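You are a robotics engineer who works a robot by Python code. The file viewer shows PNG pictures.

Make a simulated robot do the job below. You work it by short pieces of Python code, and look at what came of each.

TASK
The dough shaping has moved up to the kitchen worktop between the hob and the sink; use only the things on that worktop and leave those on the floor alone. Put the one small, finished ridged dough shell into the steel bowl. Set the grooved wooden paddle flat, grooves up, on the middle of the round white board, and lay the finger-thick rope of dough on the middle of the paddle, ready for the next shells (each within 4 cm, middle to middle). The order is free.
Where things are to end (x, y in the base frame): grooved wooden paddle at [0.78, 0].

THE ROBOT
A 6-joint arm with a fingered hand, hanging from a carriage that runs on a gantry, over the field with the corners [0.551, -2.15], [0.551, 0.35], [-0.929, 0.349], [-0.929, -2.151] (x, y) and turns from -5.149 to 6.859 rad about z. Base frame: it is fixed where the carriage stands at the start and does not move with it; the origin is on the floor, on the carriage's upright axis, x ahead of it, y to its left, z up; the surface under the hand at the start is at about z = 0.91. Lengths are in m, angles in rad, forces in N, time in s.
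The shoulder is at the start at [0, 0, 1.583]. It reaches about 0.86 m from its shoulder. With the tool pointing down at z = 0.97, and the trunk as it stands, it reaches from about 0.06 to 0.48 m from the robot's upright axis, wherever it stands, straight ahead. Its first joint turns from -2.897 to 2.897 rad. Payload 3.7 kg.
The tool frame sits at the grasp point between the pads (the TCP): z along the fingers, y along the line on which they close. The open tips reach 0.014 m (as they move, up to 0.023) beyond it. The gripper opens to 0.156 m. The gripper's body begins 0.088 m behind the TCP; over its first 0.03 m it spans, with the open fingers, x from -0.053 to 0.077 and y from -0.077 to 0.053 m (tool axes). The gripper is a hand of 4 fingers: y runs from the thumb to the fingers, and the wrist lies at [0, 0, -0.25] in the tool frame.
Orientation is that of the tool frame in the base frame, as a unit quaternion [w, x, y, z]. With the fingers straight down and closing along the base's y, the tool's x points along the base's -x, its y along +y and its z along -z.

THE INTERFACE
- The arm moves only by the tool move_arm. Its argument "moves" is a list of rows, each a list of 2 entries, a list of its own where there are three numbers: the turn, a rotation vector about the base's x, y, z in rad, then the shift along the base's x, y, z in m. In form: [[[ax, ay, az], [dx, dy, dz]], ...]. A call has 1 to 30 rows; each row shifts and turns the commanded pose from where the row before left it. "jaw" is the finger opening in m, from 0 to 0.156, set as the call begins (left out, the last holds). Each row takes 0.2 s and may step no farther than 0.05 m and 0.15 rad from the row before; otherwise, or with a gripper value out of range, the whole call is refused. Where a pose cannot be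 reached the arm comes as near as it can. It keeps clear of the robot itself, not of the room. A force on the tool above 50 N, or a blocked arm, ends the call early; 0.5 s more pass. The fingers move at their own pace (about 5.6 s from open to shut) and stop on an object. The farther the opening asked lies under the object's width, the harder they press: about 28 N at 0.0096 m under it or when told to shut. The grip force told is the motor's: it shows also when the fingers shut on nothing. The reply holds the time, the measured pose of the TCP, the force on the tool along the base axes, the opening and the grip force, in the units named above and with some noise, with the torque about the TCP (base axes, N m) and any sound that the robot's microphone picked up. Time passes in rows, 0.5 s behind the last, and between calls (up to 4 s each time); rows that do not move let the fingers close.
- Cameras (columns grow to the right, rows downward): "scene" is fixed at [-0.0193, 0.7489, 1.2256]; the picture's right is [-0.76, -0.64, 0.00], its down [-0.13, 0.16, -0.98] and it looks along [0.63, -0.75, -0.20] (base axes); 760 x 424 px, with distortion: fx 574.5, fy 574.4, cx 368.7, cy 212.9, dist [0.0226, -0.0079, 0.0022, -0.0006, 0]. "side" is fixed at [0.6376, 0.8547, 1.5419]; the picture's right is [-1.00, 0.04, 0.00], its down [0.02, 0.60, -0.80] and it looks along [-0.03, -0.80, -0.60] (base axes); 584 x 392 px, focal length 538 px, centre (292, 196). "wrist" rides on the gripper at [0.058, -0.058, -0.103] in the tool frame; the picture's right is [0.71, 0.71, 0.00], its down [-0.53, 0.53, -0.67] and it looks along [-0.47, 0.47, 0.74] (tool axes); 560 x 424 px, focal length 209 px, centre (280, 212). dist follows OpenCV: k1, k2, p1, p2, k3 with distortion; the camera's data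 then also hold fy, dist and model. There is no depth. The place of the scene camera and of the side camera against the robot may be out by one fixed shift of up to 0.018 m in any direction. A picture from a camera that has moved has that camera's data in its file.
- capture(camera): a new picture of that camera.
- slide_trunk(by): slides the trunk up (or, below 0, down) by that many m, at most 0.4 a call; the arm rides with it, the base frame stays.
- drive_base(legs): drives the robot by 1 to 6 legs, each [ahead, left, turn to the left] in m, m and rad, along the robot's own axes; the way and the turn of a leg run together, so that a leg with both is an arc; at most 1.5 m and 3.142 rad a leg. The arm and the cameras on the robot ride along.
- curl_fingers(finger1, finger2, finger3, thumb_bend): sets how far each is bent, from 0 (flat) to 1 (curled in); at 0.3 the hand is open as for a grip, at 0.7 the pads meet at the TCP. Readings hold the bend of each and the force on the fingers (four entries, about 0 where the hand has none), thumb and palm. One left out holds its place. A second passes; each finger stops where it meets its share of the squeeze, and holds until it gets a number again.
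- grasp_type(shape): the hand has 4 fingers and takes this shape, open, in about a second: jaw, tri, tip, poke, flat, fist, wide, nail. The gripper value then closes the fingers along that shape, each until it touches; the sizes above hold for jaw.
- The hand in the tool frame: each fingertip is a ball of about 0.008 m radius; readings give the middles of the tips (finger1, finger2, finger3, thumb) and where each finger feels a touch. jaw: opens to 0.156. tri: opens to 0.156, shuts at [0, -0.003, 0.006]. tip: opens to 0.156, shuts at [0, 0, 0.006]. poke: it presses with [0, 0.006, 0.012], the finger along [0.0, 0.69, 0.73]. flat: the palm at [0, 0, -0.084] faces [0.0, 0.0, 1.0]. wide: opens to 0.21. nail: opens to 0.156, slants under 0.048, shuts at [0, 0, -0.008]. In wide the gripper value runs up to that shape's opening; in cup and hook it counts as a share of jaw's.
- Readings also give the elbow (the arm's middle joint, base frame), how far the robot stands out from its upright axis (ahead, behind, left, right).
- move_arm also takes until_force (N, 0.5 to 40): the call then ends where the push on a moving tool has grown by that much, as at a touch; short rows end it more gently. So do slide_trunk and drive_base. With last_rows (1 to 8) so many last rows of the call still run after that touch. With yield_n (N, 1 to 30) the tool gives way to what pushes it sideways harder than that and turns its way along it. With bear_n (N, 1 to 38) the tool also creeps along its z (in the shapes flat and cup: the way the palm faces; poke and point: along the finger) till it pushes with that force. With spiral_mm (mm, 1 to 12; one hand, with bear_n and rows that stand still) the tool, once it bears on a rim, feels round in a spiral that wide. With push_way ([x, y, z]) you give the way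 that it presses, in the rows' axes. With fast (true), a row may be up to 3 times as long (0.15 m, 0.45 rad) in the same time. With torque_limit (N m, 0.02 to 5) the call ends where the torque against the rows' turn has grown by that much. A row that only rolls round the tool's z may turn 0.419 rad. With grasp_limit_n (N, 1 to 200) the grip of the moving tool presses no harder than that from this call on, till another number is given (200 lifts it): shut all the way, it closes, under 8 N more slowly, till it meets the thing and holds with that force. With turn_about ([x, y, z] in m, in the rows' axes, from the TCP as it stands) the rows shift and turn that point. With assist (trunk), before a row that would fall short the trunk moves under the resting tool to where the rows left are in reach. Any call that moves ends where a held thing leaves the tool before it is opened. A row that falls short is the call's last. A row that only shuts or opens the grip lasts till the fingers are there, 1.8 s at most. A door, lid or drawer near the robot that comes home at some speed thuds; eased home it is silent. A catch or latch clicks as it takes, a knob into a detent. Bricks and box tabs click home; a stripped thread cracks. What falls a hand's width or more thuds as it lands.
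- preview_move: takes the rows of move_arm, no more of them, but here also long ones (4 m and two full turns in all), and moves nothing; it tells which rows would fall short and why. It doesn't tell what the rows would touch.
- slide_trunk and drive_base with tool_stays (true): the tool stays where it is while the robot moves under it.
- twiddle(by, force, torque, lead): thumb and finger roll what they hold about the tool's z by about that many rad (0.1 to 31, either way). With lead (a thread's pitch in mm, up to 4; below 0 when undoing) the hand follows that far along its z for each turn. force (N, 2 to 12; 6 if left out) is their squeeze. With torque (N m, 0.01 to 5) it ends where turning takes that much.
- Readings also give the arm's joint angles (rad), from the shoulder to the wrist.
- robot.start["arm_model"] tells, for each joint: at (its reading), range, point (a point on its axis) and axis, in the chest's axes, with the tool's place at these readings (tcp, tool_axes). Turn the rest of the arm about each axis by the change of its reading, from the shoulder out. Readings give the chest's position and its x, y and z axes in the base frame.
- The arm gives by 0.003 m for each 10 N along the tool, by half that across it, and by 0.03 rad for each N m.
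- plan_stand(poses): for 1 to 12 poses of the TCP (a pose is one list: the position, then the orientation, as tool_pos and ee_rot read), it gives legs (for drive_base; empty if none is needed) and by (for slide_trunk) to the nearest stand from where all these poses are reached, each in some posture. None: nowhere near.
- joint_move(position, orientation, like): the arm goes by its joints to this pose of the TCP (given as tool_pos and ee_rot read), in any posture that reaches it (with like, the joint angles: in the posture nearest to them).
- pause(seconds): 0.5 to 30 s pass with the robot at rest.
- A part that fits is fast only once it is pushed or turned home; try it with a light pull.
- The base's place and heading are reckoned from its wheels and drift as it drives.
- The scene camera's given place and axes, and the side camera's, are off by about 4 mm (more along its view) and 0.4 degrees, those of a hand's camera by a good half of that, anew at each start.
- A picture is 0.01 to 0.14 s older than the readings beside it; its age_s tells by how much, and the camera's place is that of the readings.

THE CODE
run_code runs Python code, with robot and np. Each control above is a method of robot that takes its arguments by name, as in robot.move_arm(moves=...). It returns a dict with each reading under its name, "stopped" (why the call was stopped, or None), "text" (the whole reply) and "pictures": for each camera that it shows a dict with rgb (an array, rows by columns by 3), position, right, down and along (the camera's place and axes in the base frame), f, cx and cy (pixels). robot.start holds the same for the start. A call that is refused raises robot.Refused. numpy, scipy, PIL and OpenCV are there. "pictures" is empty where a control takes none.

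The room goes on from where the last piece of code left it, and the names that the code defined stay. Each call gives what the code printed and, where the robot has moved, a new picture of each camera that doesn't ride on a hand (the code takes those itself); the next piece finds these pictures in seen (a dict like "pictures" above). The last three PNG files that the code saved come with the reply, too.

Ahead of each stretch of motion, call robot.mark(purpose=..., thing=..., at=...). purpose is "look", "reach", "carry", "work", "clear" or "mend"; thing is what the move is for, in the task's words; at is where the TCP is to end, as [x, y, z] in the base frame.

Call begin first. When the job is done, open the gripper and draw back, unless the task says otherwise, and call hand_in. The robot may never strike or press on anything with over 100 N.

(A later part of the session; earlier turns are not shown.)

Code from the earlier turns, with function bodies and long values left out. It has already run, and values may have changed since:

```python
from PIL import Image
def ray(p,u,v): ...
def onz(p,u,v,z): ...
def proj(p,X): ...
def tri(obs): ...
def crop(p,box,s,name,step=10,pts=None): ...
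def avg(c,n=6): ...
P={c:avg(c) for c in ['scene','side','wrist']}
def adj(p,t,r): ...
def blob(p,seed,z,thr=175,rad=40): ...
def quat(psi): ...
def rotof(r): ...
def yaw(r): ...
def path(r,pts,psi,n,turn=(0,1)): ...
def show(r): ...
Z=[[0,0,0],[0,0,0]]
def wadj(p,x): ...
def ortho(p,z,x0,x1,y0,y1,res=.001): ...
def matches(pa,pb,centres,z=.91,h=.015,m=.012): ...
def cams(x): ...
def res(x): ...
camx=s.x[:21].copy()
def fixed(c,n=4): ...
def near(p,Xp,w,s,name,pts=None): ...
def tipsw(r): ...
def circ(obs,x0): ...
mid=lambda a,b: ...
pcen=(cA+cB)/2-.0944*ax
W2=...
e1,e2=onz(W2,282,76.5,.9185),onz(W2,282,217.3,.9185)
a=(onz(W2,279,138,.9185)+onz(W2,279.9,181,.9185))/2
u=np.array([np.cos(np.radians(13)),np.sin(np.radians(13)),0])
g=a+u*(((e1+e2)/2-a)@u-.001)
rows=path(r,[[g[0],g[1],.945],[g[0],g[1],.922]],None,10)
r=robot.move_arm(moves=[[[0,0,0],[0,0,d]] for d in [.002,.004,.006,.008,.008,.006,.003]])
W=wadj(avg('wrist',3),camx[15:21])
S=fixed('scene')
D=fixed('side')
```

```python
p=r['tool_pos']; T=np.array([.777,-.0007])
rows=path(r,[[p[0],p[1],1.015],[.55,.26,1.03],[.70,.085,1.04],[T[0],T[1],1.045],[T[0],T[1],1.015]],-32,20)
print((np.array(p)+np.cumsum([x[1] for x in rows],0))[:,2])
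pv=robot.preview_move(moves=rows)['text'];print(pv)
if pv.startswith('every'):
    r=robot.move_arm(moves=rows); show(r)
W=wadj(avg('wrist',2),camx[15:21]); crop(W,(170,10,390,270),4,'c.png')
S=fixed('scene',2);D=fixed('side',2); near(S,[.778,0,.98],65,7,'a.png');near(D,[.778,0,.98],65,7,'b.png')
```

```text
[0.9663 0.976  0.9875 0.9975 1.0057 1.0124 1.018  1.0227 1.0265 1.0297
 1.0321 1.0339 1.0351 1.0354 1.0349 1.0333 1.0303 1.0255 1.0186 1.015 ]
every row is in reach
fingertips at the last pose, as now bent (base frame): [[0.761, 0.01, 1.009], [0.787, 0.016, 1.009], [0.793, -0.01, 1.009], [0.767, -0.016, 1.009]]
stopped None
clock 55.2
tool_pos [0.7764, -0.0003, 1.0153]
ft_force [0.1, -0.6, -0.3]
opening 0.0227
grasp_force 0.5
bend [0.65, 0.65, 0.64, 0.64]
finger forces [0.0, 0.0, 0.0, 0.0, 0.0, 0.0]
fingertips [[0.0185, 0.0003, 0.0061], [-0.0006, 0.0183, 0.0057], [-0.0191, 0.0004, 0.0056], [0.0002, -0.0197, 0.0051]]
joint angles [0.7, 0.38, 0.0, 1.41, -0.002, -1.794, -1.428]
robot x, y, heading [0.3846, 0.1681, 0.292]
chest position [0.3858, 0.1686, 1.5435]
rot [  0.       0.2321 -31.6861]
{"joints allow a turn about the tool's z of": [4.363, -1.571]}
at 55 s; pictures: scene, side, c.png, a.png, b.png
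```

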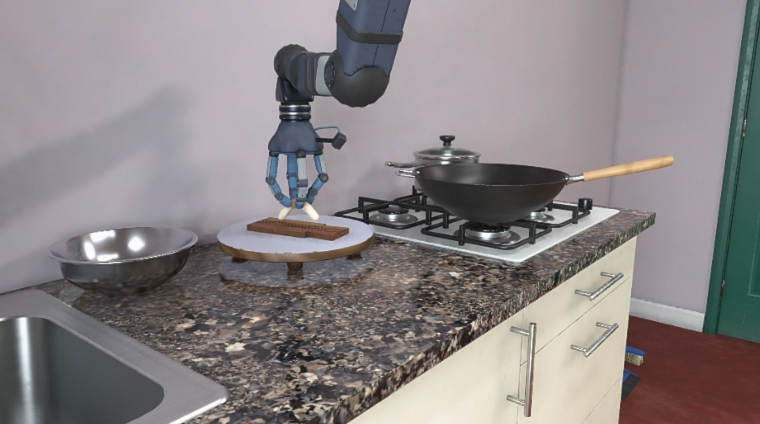

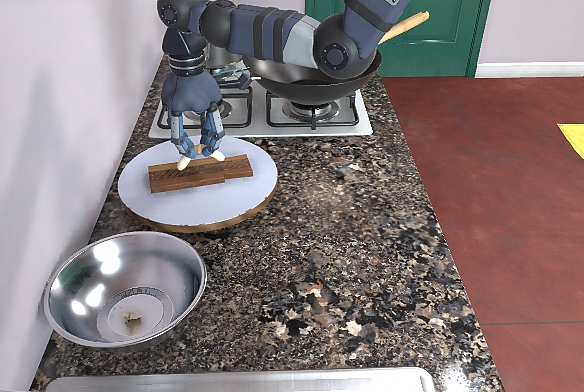

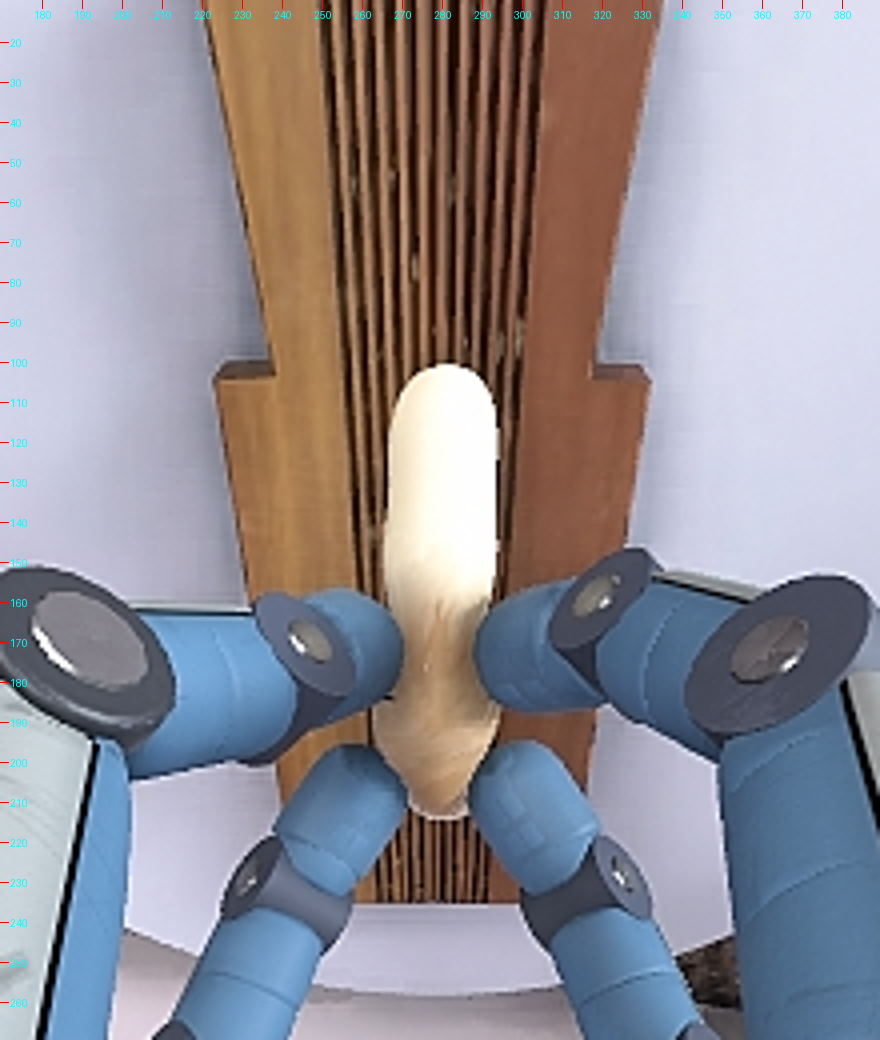

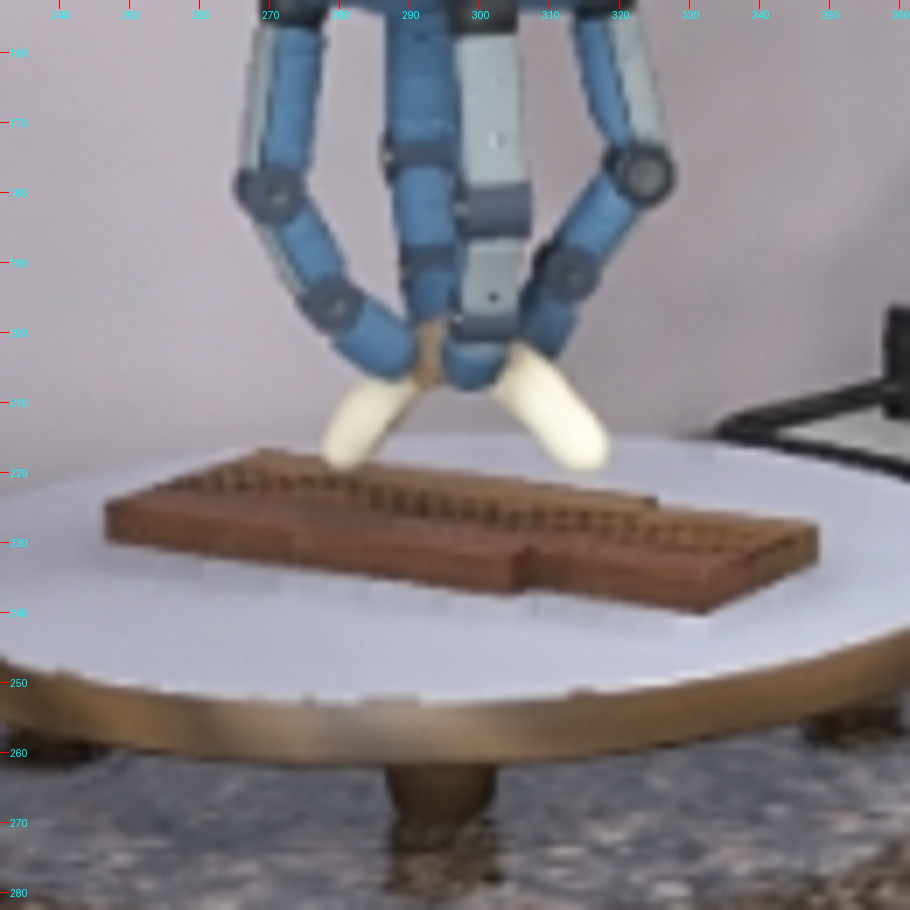

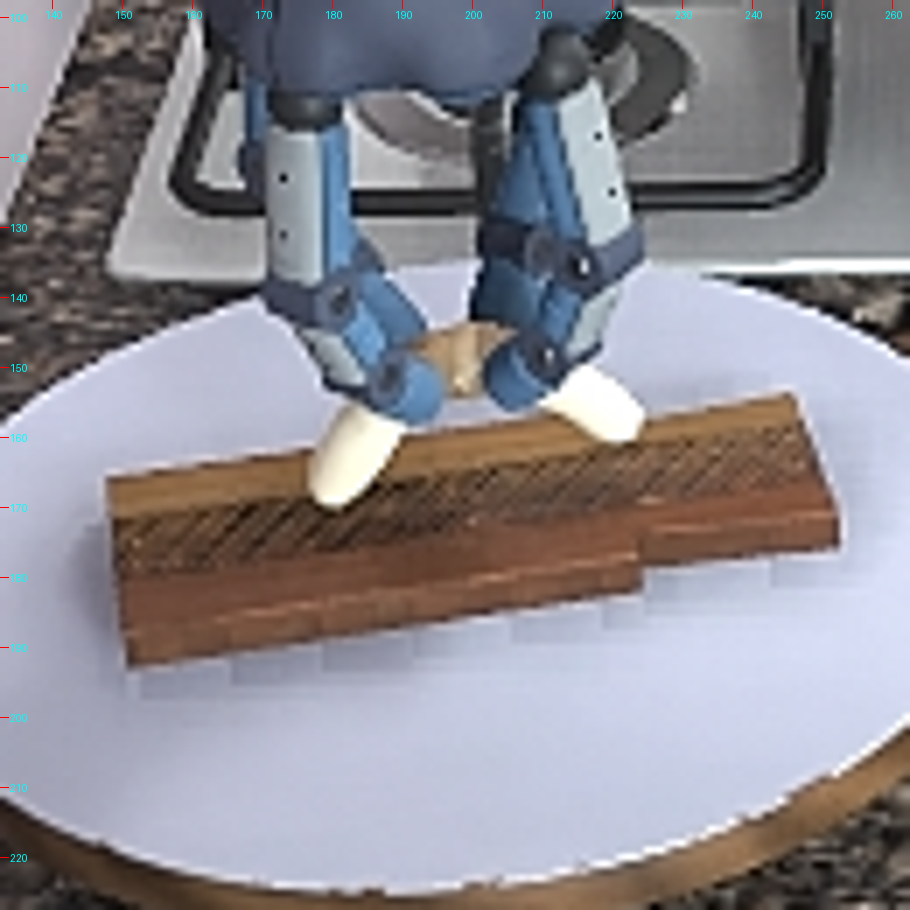

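```python
r=robot.move_arm(moves=path(r,[[.7765,-.001,.982]],None,12),until_force=4); print(r['text'])
W=wadj(avg('wrist',2),camx[15:21]); crop(W,(170,10,390,270),4,'c.png')
S=fixed('scene',2);D=fixed('side',2); near(S,[.778,0,.98],65,7,'a.png');near(D,[.778,0,.98],65,7,'b.png')
```

```text
clock: 58.1
tool_pos: [0.7768, -0.0003, 0.9827]
ee_rot: [-0.002, 0.273, 0.962, 0.0]
ft_force: [-0.3, 0.5, -0.1]
moment: [0.01, 0.01, 0.02]
opening: 0.0227
grasp_force: 0.4
shape: jaw
bend: [0.65, 0.65, 0.65, 0.64]
finger forces: [0.1, 0.0, 0.0, 0.0, 0.0, 0.0]
fingertips: [[0.0185, 0.0003, 0.0061], [-0.0006, 0.0183, 0.0057], [-0.0191, 0.0004, 0.0056], [0.0003, -0.0179, 0.0057]]
joint angles: [0.702, 0.379, 0.0, 1.29, -0.005, -1.672, -1.424]
elbow: [0.5327, 0.1057, 1.2385]
joints allow a turn about the tool's z of: [4.538, -1.571]
trunk travel left (down, up): [-0.61, 0.069]
robot x, y, heading: [0.3846, 0.1681, 0.292]
stands out: [0.381, 0.094, 0.094, 0.329]
chest position: [0.3859, 0.1686, 1.5435]
chest axes: [[0.9581, 0.2865, 0.0], [-0.2865, 0.9581, 0.0], [0.0, 0.0, 1.0]]
at 58 s; pictures: scene, side, c.png, a.png, b.png
```

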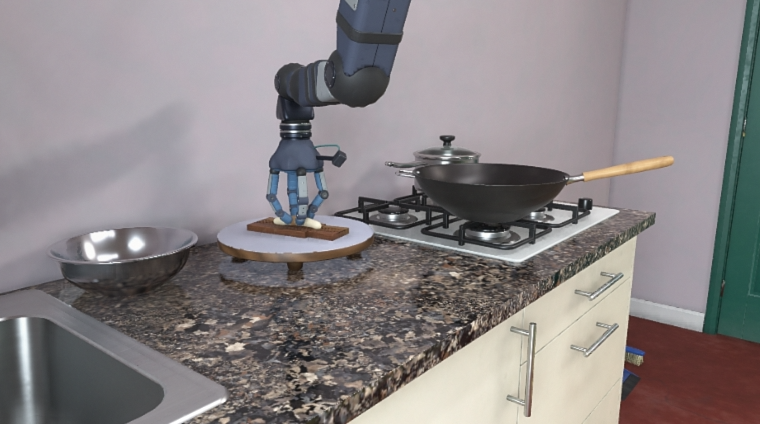

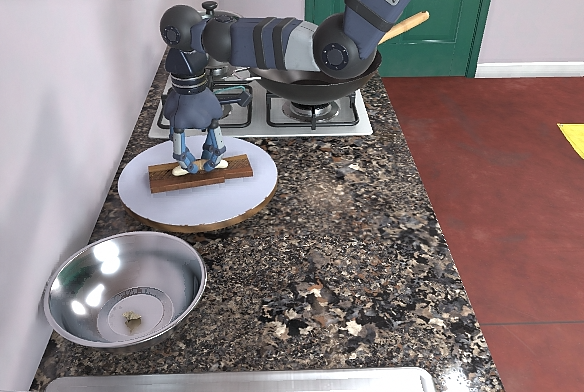

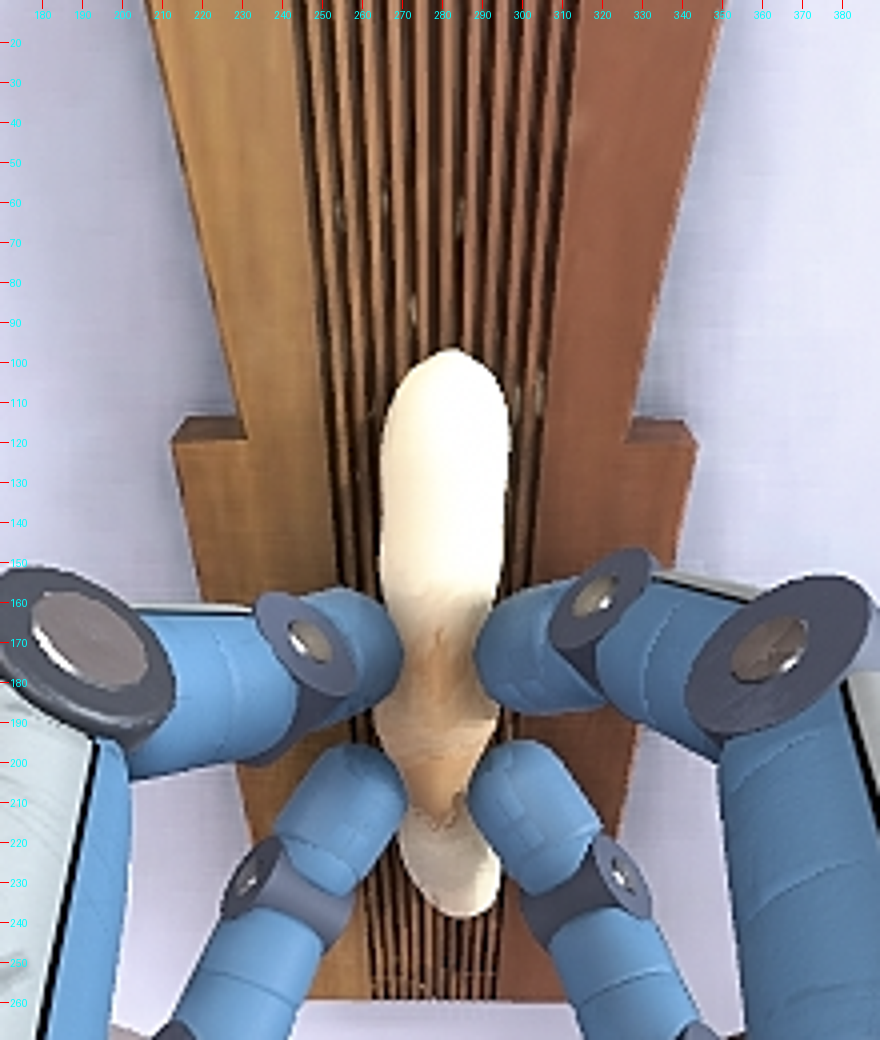

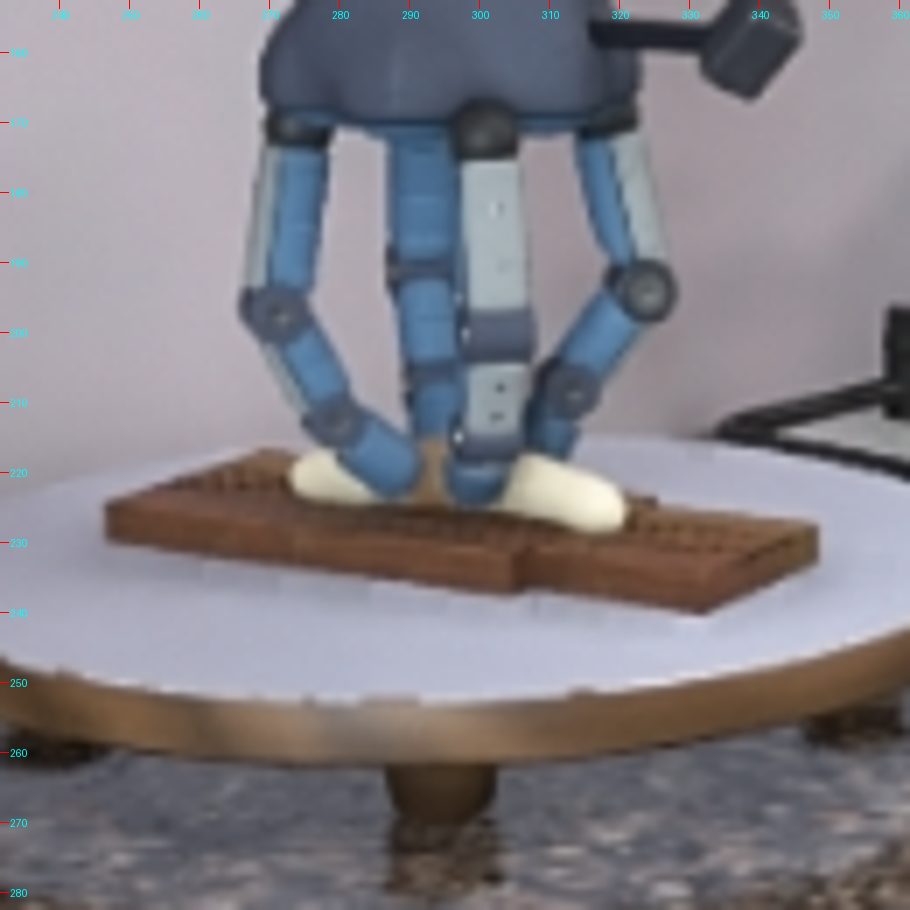

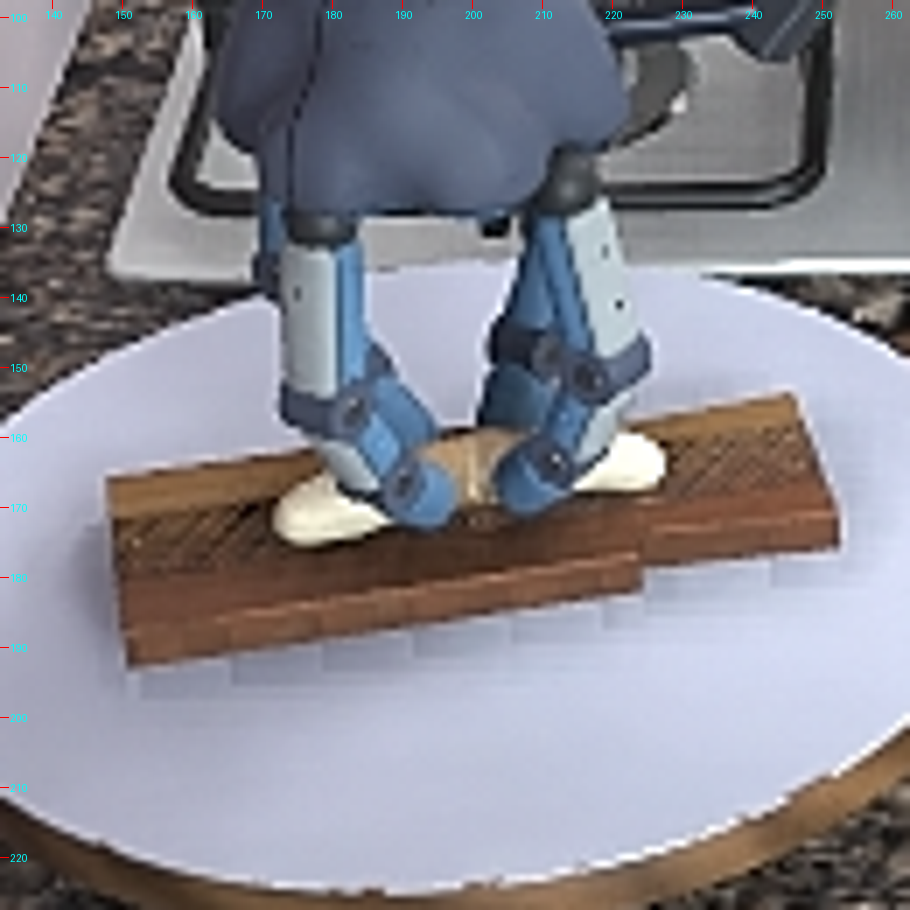

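```python
rows=[Z]*7+path(r,[[.777,0,1.04],[.785,-.004,1.078]],None,8)
pv=robot.preview_move(moves=rows)['text'];print(pv)
if pv.startswith('every'):
    robot.mark(purpose='clear',thing='rope of dough',at=[.785,-.004,1.078])
    r=robot.move_arm(moves=rows,jaw=0.11); show(r)
W=wadj(avg('wrist',4),camx[15:21]); crop(W,(190,10,370,230),5,'c.png')
S=fixed('scene',4);D=fixed('side',4); near(S,[.778,0,.98],65,7,'a.png');near(D,[.778,0,.96],85,6,'b.png')
```

```text
every row is in reach
fingertips at the last pose, as now bent (base frame): [[0.769, 0.005, 1.072], [0.795, 0.011, 1.072], [0.801, -0.015, 1.072], [0.776, -0.02, 1.072]]
stopped None
clock 62.1
tool_pos [0.7852, -0.0054, 1.0781]
ft_force [-0.2, -0.8, 0.5]
opening 0.1068
grasp_force 0.1
bend [0.42, 0.42, 0.42, 0.43]
finger forces [0.0, 0.0, 0.0, 0.0, 0.1, 0.0]
fingertips [[0.0616, 0.0003, 0.0065], [0.0004, 0.0628, 0.0059], [-0.0637, -0.0009, 0.0057], [0.0002, -0.0629, 0.006]]
joint angles [0.702, 0.447, 0.0, 1.541, -0.002, -1.99, -1.429]
robot x, y, heading [0.3846, 0.1681, 0.292]
chest position [0.3858, 0.1686, 1.5435]
rot [ -0.1161   0.1161 -31.6861]
{"joints allow a turn about the tool's z of": [4.363, -1.571]}
at 62 s; pictures: scene, side, c.png, a.png, b.png
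```

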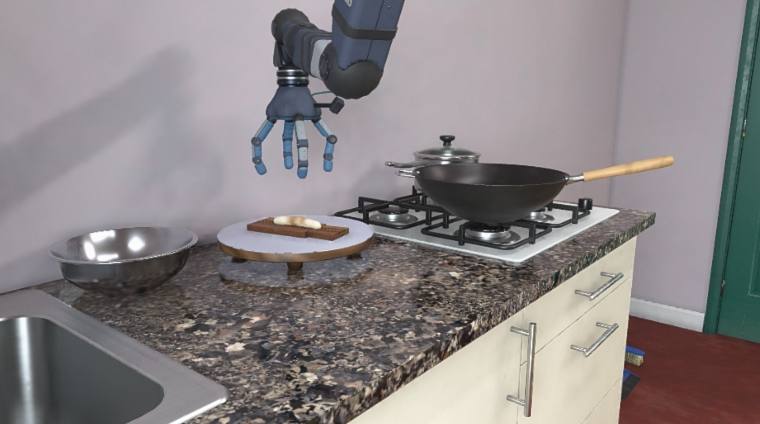

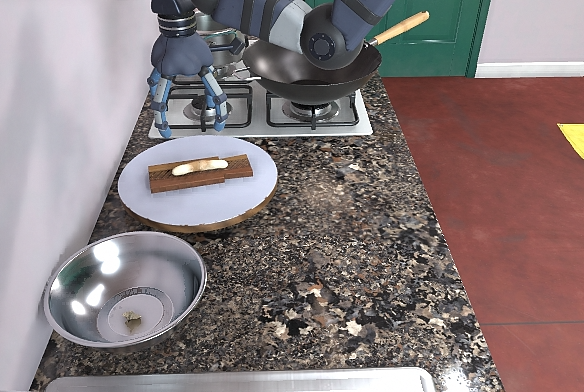

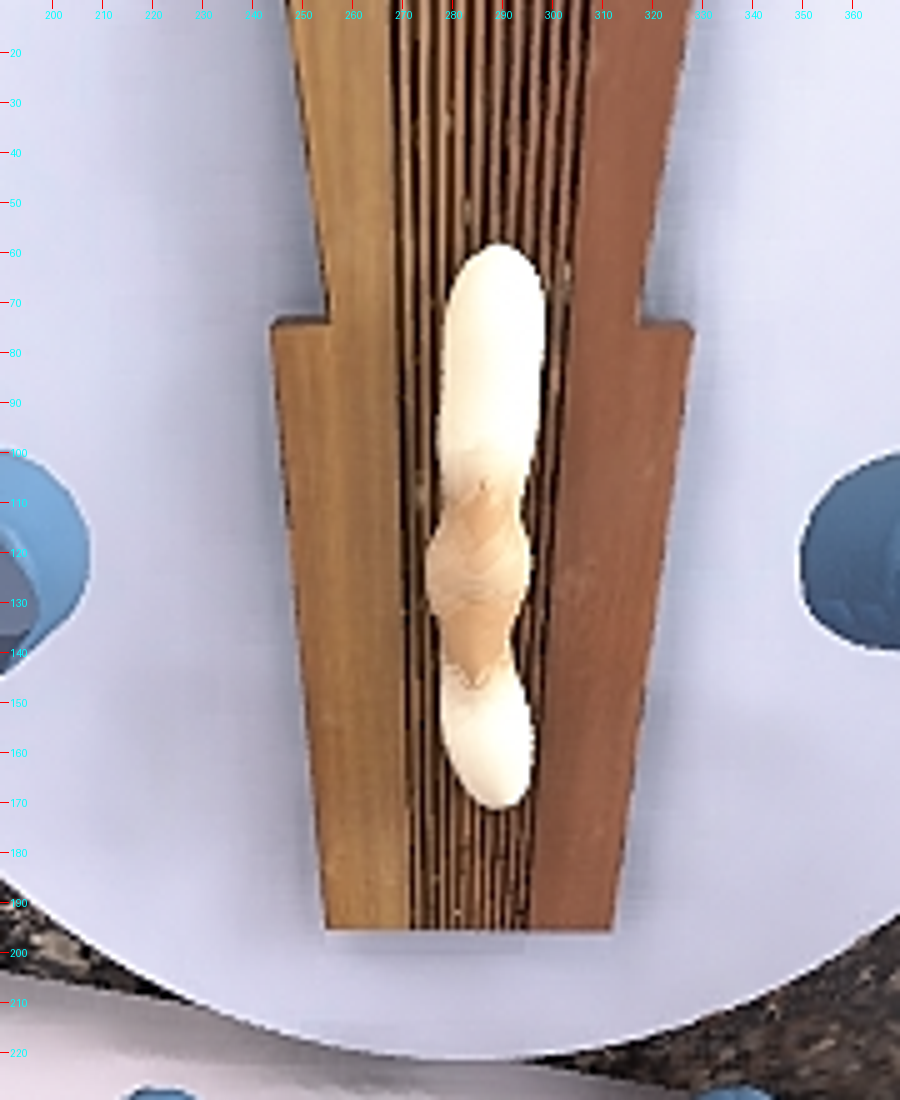

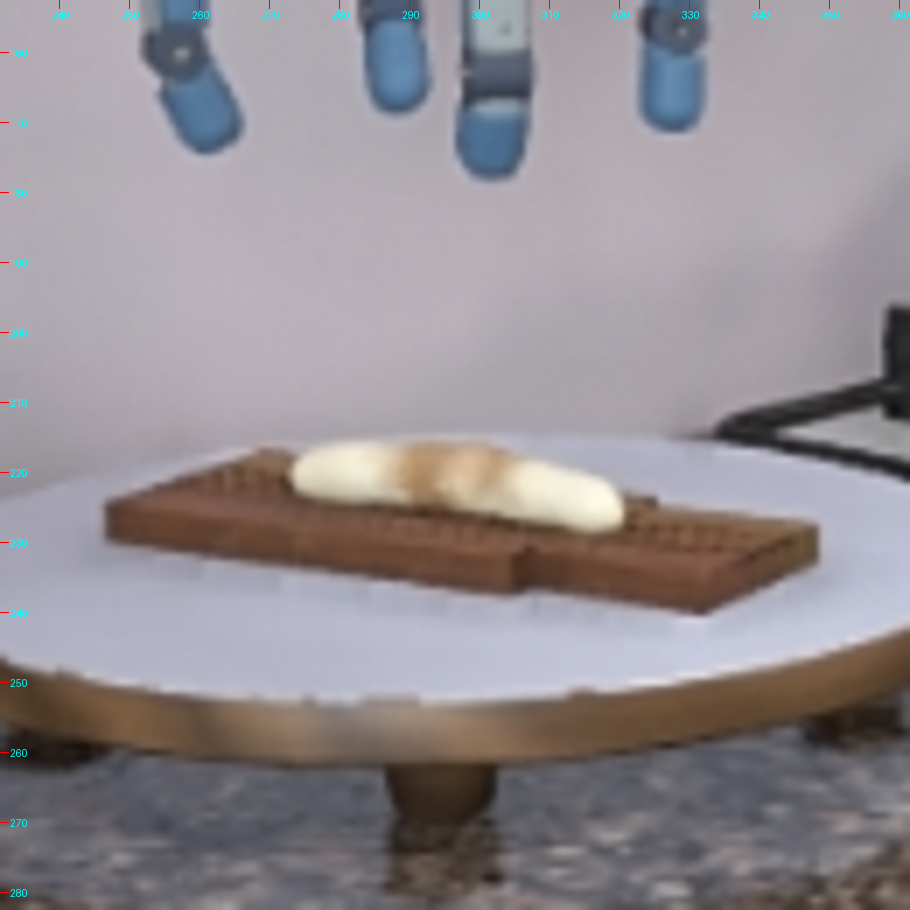

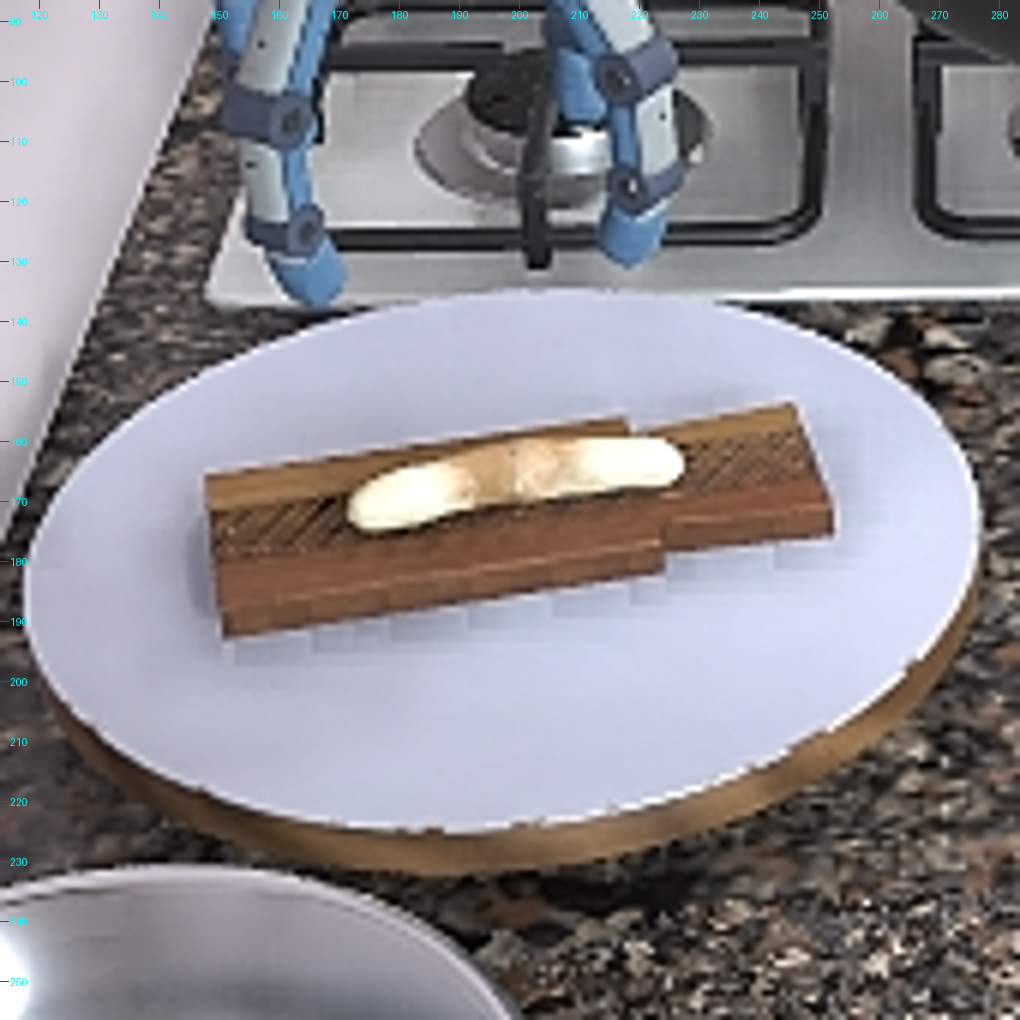

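```python
pm=np.mean([onz(D,u,v,.9645) for u,v in [(147.5,165.7),(150,187),(252.3,170.5),(245.7,153.5)]],0)
e1,e2=onz(D,171.5,171.5,.973),onz(D,227.5,163.5,.973)
print('paddle',pm,np.linalg.norm(pm[:2]-[.78,0]),'rope',(e1+e2)/2,np.linalg.norm(((e1+e2)/2-pm)[:2]),np.linalg.norm(e1-e2))
print('shell',onz(D,131,317,.922))
Image.fromarray(np.hstack([P['side']['rgb'],D['rgb']])).save('a.png')
```

```text
paddle [ 0.7773 -0.0023  0.9645] 0.00361349785989962 rope [0.7755 0.0059 0.973 ] 0.008402623423892249 0.10455053201560013
shell [0.8501 0.3183 0.922 ]
at 62 s; pictures: a.png
```

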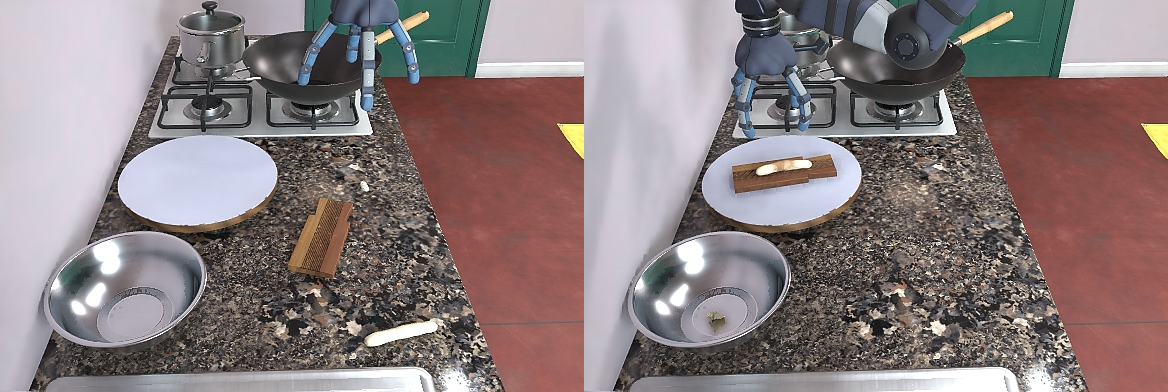

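Request:
hand_in()

```text
Handed in.
```

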